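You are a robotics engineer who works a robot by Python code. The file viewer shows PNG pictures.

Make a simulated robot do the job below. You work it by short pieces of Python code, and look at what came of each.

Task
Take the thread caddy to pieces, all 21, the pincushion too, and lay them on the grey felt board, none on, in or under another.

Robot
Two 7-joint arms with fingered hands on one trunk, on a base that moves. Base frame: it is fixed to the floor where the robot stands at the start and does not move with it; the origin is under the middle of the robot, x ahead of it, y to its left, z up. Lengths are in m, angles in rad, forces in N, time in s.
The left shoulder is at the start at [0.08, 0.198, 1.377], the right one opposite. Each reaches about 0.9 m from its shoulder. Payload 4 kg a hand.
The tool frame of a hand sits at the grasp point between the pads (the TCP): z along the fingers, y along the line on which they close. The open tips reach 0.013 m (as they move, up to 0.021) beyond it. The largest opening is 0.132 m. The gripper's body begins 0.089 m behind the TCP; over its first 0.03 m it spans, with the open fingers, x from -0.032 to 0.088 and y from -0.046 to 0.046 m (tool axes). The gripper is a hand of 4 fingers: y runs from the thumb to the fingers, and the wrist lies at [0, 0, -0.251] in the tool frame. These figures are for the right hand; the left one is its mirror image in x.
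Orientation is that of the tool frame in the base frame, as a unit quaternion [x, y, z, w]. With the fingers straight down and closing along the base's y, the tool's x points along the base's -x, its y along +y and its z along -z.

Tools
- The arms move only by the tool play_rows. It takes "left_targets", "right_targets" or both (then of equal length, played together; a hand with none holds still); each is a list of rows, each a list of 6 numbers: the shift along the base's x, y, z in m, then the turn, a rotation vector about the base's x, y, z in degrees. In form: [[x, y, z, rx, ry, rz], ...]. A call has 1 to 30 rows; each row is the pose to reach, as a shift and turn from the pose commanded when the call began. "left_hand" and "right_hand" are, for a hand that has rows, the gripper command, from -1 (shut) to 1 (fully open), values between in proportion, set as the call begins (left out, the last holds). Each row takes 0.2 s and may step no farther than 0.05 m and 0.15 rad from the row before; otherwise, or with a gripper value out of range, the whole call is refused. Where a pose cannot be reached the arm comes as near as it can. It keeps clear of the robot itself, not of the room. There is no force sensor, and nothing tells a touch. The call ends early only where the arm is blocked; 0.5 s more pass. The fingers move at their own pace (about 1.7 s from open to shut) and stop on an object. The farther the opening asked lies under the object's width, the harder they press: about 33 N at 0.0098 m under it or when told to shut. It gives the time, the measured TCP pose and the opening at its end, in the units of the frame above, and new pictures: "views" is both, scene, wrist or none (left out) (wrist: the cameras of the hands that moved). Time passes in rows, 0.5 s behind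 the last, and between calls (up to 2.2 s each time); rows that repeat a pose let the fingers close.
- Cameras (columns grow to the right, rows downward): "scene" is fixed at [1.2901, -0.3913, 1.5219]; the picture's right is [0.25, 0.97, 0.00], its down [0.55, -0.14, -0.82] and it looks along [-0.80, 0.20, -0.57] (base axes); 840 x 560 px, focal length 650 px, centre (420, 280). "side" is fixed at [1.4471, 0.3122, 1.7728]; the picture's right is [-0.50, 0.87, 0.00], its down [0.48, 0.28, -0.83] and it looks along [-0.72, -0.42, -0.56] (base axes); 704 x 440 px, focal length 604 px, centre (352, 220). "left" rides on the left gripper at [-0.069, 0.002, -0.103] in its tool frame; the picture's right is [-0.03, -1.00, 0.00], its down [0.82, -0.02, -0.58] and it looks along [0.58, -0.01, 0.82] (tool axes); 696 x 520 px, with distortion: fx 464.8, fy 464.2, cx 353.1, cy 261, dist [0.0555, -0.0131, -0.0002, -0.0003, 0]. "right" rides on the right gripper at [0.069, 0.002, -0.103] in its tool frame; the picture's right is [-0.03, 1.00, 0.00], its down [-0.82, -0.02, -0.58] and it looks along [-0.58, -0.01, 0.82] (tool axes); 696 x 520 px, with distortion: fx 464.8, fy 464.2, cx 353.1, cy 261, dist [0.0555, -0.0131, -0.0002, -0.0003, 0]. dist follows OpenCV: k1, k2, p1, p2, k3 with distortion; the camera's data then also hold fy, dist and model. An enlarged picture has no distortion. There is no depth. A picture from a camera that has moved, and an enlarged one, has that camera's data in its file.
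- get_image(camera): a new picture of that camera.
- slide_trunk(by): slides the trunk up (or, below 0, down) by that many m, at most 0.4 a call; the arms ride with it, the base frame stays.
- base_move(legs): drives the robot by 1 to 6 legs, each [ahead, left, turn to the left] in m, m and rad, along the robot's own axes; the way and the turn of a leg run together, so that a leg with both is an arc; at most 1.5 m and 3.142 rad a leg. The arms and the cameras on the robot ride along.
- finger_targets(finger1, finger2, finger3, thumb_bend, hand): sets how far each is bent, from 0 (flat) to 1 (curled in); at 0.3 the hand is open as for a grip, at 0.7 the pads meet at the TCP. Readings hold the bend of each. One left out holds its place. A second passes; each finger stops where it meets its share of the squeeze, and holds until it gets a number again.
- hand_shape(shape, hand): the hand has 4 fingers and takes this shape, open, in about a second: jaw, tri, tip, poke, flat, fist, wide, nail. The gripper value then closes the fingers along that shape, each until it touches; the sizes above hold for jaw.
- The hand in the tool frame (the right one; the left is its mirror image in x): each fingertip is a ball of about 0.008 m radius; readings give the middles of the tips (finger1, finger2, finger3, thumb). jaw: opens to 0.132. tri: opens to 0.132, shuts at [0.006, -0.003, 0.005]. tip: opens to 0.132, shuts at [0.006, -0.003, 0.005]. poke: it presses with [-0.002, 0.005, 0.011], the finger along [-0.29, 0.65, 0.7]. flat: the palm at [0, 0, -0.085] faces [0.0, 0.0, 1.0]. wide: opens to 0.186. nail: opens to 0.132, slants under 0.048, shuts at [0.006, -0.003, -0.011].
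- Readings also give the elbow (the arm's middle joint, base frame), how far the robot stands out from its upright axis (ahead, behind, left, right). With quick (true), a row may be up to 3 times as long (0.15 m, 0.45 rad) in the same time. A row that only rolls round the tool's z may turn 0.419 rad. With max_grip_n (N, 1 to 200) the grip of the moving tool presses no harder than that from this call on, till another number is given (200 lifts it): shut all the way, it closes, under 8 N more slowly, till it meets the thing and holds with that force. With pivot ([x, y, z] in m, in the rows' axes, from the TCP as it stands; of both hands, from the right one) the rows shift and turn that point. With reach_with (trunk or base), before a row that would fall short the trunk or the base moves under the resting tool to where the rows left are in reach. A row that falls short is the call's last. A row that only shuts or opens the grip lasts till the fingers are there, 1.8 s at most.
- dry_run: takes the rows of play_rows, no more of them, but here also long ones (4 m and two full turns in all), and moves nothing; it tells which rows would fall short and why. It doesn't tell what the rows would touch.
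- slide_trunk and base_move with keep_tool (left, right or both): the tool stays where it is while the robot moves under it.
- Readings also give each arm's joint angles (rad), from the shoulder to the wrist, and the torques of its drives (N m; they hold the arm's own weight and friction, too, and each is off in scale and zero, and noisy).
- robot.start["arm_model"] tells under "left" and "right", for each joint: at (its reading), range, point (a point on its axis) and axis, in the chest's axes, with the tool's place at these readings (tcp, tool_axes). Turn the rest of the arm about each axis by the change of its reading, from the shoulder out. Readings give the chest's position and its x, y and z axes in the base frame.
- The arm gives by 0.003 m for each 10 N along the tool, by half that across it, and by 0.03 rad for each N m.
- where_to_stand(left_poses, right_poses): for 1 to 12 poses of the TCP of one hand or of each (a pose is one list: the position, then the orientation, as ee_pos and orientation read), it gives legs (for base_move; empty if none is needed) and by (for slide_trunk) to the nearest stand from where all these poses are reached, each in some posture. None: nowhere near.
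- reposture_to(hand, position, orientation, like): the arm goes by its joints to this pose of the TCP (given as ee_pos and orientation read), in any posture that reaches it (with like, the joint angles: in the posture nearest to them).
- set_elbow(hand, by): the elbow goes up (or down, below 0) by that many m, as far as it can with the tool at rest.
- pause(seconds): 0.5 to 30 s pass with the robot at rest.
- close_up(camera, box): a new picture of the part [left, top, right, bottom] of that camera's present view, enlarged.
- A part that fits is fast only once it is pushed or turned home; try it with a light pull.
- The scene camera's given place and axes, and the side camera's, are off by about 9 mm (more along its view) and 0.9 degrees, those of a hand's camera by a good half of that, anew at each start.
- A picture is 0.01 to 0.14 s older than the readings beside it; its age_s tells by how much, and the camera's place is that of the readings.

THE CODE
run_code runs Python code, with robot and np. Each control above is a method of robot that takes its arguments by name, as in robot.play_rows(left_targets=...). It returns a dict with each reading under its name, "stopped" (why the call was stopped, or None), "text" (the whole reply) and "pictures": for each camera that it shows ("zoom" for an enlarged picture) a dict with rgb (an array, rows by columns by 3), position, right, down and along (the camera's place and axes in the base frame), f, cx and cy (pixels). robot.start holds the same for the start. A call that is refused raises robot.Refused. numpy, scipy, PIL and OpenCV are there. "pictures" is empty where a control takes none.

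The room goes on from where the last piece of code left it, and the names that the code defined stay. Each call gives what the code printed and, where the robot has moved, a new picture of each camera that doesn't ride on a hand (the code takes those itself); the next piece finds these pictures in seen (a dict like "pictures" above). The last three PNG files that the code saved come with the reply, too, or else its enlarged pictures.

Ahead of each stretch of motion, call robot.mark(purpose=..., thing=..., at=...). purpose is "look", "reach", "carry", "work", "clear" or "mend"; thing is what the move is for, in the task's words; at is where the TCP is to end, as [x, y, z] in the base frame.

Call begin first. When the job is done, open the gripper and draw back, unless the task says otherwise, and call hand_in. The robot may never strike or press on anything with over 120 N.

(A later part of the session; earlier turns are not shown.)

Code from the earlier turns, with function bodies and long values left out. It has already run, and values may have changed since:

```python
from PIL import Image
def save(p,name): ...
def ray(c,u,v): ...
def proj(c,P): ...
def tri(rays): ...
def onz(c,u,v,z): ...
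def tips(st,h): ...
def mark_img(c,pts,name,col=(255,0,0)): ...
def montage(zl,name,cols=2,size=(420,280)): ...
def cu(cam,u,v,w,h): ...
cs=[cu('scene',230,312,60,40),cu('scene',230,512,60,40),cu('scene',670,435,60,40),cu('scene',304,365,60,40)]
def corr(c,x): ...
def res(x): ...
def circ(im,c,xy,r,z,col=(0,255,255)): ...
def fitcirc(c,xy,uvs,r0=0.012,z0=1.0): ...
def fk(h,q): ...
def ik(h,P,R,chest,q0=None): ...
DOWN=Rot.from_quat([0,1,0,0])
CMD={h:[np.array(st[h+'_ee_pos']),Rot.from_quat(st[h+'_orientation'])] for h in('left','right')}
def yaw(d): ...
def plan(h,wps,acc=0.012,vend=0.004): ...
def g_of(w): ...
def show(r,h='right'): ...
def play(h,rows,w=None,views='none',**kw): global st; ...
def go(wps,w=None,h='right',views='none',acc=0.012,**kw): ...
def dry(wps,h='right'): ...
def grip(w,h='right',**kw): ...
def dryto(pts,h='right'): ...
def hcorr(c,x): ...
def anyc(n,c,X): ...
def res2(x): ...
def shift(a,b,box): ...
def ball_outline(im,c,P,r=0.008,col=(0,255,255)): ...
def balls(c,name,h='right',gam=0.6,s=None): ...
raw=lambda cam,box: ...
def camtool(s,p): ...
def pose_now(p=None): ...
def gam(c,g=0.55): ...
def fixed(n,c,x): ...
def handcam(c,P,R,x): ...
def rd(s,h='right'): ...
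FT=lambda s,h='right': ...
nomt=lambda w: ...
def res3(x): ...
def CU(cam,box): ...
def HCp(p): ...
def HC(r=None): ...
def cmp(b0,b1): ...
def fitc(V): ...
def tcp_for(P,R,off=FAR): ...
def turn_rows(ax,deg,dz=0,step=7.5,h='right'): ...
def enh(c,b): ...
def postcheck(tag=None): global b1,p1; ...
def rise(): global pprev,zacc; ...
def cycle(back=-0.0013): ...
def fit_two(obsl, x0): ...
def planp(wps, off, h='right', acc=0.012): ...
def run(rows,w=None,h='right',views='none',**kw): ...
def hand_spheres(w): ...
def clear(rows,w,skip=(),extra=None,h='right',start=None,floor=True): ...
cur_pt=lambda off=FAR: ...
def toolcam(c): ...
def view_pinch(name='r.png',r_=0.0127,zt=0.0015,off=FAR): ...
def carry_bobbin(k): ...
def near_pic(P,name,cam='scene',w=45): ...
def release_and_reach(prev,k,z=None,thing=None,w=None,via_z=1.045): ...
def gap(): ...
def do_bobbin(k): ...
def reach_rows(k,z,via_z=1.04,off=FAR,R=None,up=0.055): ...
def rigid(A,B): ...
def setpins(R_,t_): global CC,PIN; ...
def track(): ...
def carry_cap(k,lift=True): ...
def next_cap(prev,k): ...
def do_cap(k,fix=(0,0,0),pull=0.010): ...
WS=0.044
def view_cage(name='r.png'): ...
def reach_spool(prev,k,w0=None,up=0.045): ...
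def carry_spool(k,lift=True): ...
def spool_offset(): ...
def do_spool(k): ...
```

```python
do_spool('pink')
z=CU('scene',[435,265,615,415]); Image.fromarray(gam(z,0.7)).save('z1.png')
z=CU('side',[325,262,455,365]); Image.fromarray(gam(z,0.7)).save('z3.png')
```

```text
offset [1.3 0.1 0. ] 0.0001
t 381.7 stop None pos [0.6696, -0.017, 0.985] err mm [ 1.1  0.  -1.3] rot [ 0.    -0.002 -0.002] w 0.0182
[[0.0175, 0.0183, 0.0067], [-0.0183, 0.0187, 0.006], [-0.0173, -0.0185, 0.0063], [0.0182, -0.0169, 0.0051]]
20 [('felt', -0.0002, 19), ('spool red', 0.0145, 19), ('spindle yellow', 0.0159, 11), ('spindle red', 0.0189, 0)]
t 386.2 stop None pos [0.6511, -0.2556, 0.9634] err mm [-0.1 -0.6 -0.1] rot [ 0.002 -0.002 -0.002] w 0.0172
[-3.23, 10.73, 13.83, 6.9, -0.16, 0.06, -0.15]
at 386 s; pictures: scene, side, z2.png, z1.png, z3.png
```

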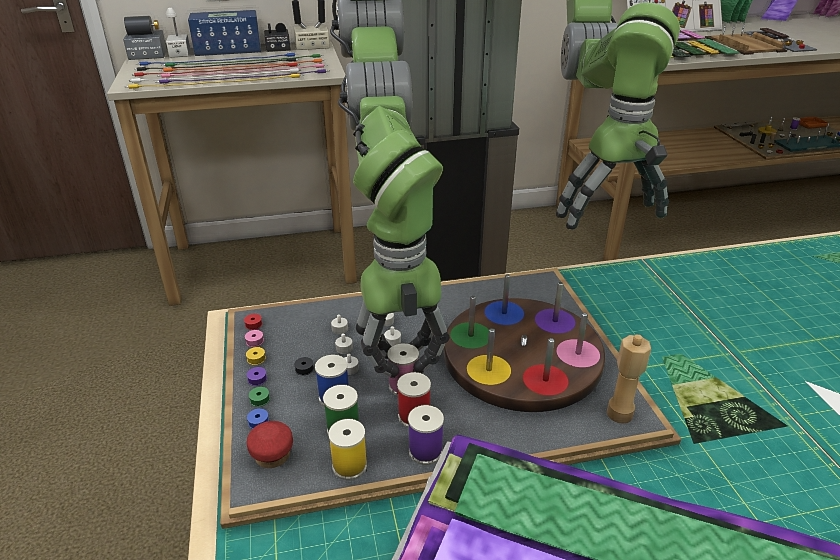

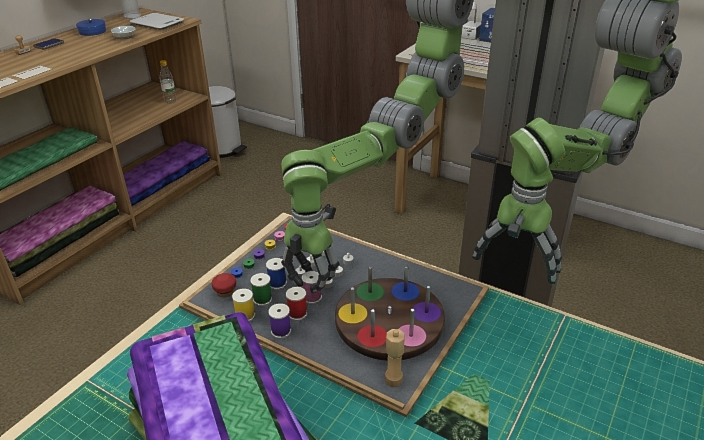

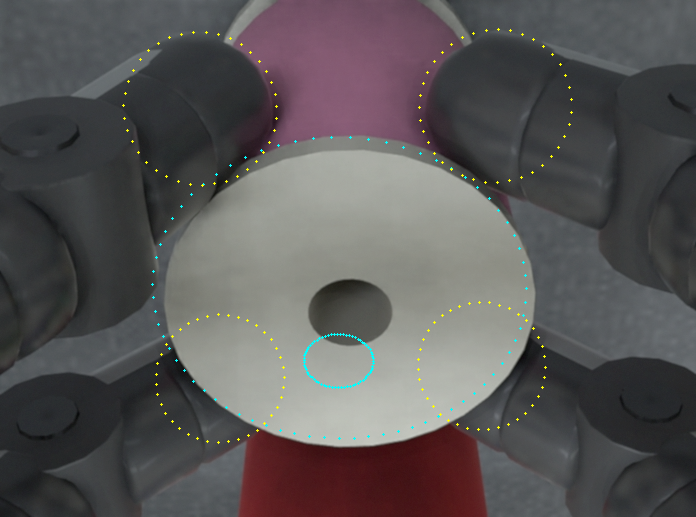

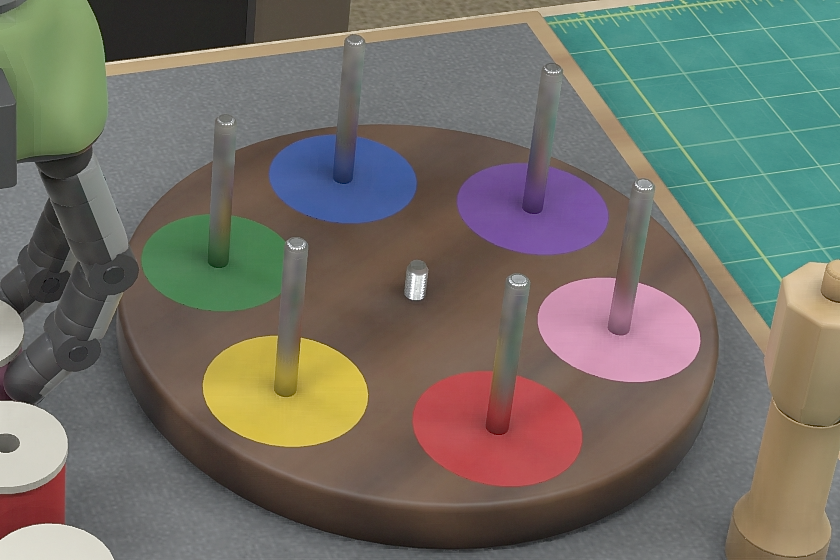

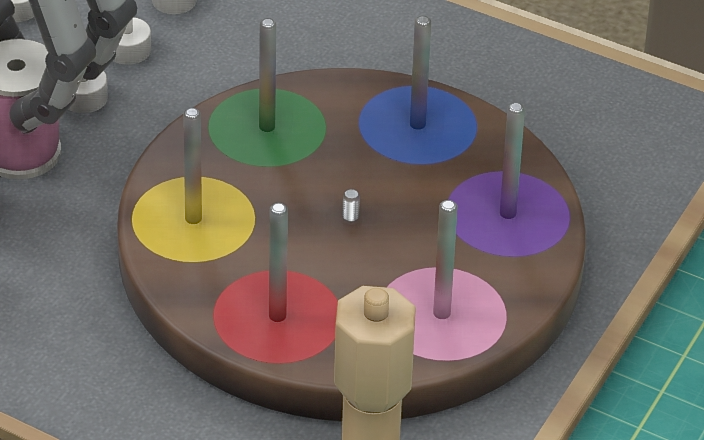

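```python
P=CMD['right'][0].copy(); end=np.array([0.50,-0.34,1.05])
rows1=plan('right',[(P+[0,0,0.06],None,0.02,0.025),(P+[-0.03,-0.015,0.08],None,0,0.03)]); print(clear(rows1,WS))
t=dryto([(P+[0,0,0.06],DOWN),(P+[-0.03,-0.015,0.08],DOWN),(end,DOWN)]); print(t); assert 'every row' in t
robot.mark(purpose='clear',thing='pink spool',at=list(end))
grip(WS); run(rows1)
rows2=plan('right',[(end,None,0,0.03)]); print(clear(rows2,0.132)); r=run(rows2,w=0.132)
print(r['right_width'],r['left_width'])
z=CU('scene',[215,255,665,525]); save(z,'z1.png'); zs6=z
z=CU('side',[180,205,490,415]); save(z,'z2.png'); zd6=z
save(HC(),'r.png')
```

```text
[('spool pink', 0.0054, 0), ('spool blue', 0.0191, 0), ('spool red', 0.0206, 0), ('spool green', 0.0303, 0)]
every row is in reach
t 387.6 stop None pos [0.651, -0.2556, 0.9635] err mm [-0.2 -0.6  0. ] rot [ 0.002 -0.002 -0.002] w 0.0432
t 389.3 stop None pos [0.6225, -0.2693, 1.0424] err mm [ 1.3  0.7 -1.1] rot [ 0.002 -0.004 -0.002] w 0.0432
[('spindle green', 0.0521, 0), ('spindle yellow', 0.0607, 0), ('spool blue', 0.0616, 0), ('spool pink', 0.0714, 1)]
t 391.3 stop None pos [0.5013, -0.3387, 1.05] err mm [1.3 1.3 0. ] rot [ 0.002 -0.002 -0.002] w 0.1315
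0.1315 0.1316
at 391 s; pictures: scene, side, z1.png, z2.png, r.png
```

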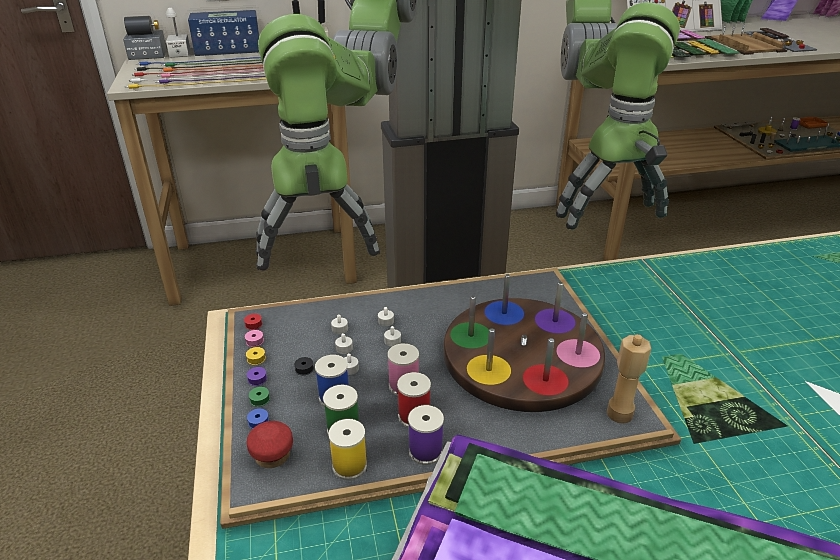

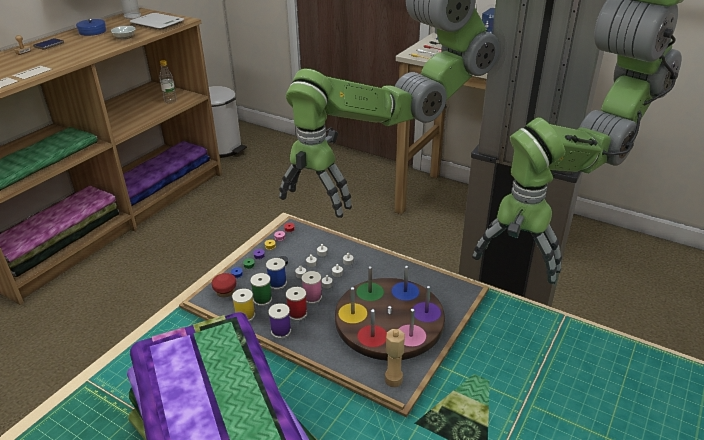

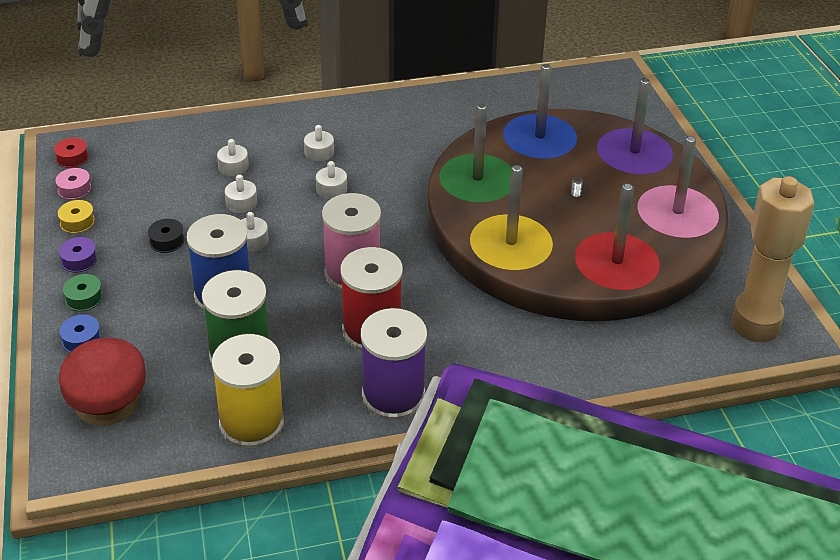

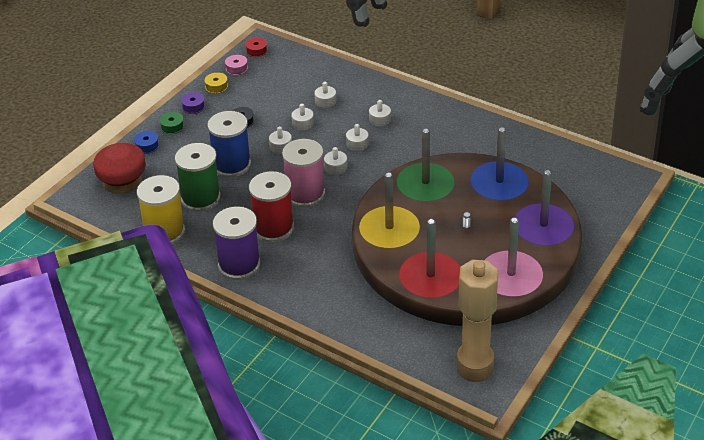

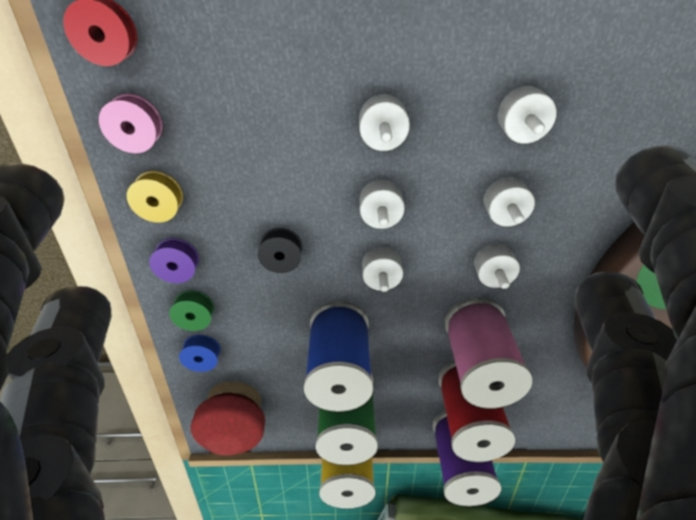

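```python
T={k:tri([ray(zs6,*a),ray(zd6,*b)])[0] for k,a,b in [('blue',(217,234),(228,123)),('green',(234,292),(196,155)),('yellow',(246,359),(158,189)),('pink',(351,212),(303,152)),('red',(372,268),(270,185)),('purple',(394,332),(235,221))]}
for k in T: print(k,T[k].round(4))
for a,b in [('blue','green'),('green','yellow'),('pink','red'),('red','purple')]: print(a,b,'gap mm',round((np.linalg.norm(T[a][:2]-T[b][:2])-0.0404)*1000,1))
print('black shift px',shift(cs[3],cu('scene',304,365,60,40),(300,170,520,330)))
print('post top',tri([ray(zs6,789,183),ray(zd6,479,266)])[0].round(4))
near_pic([0.768,-0.005,0.975],'z1.png',w=75)
z=CU('side',[215,262,335,340]); save(z,'z2.png')
```

```text
blue [ 0.6489 -0.3472  0.967 ]
green [ 0.7067 -0.3444  0.9678]
yellow [ 0.7647 -0.3459  0.968 ]
pink [ 0.6497 -0.2554  0.9669]
red [ 0.7081 -0.2551  0.9684]
purple [ 0.7653 -0.2555  0.968 ]
blue green gap mm 17.5
green yellow gap mm 17.6
pink red gap mm 18.1
red purple gap mm 16.7
black shift px [-1.18  1.68]
post top [ 0.7678 -0.0047  1.0349]
at 391 s; pictures: z1.png, z2.png
```

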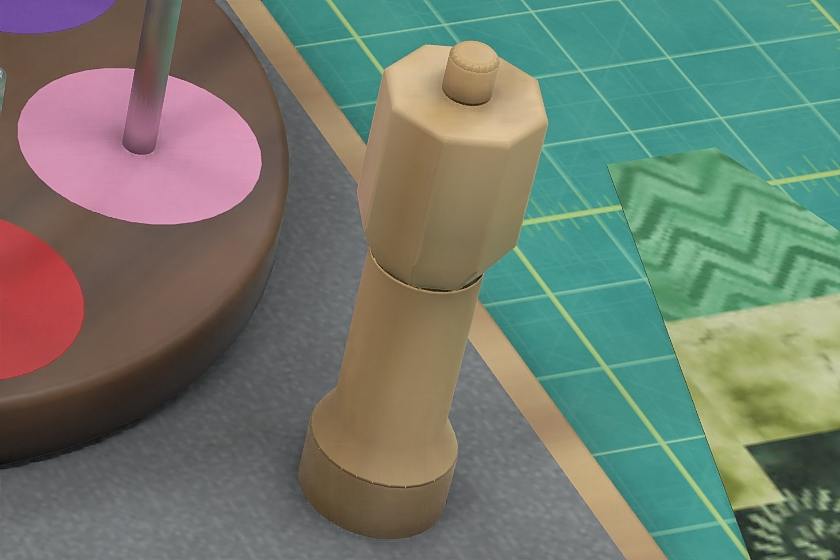

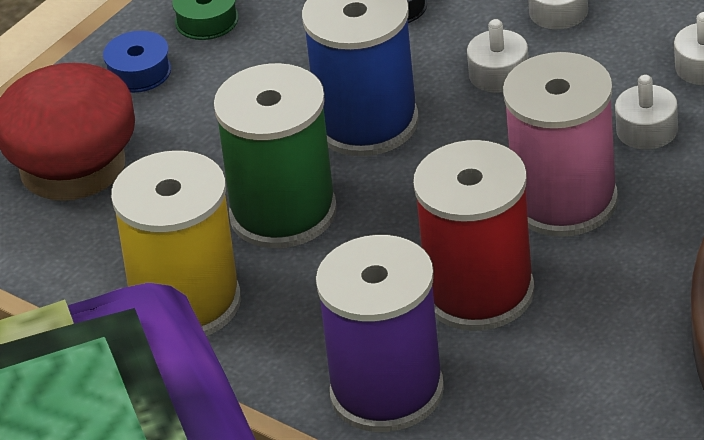

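Request:
hand_in()

```text
Handed in.
```

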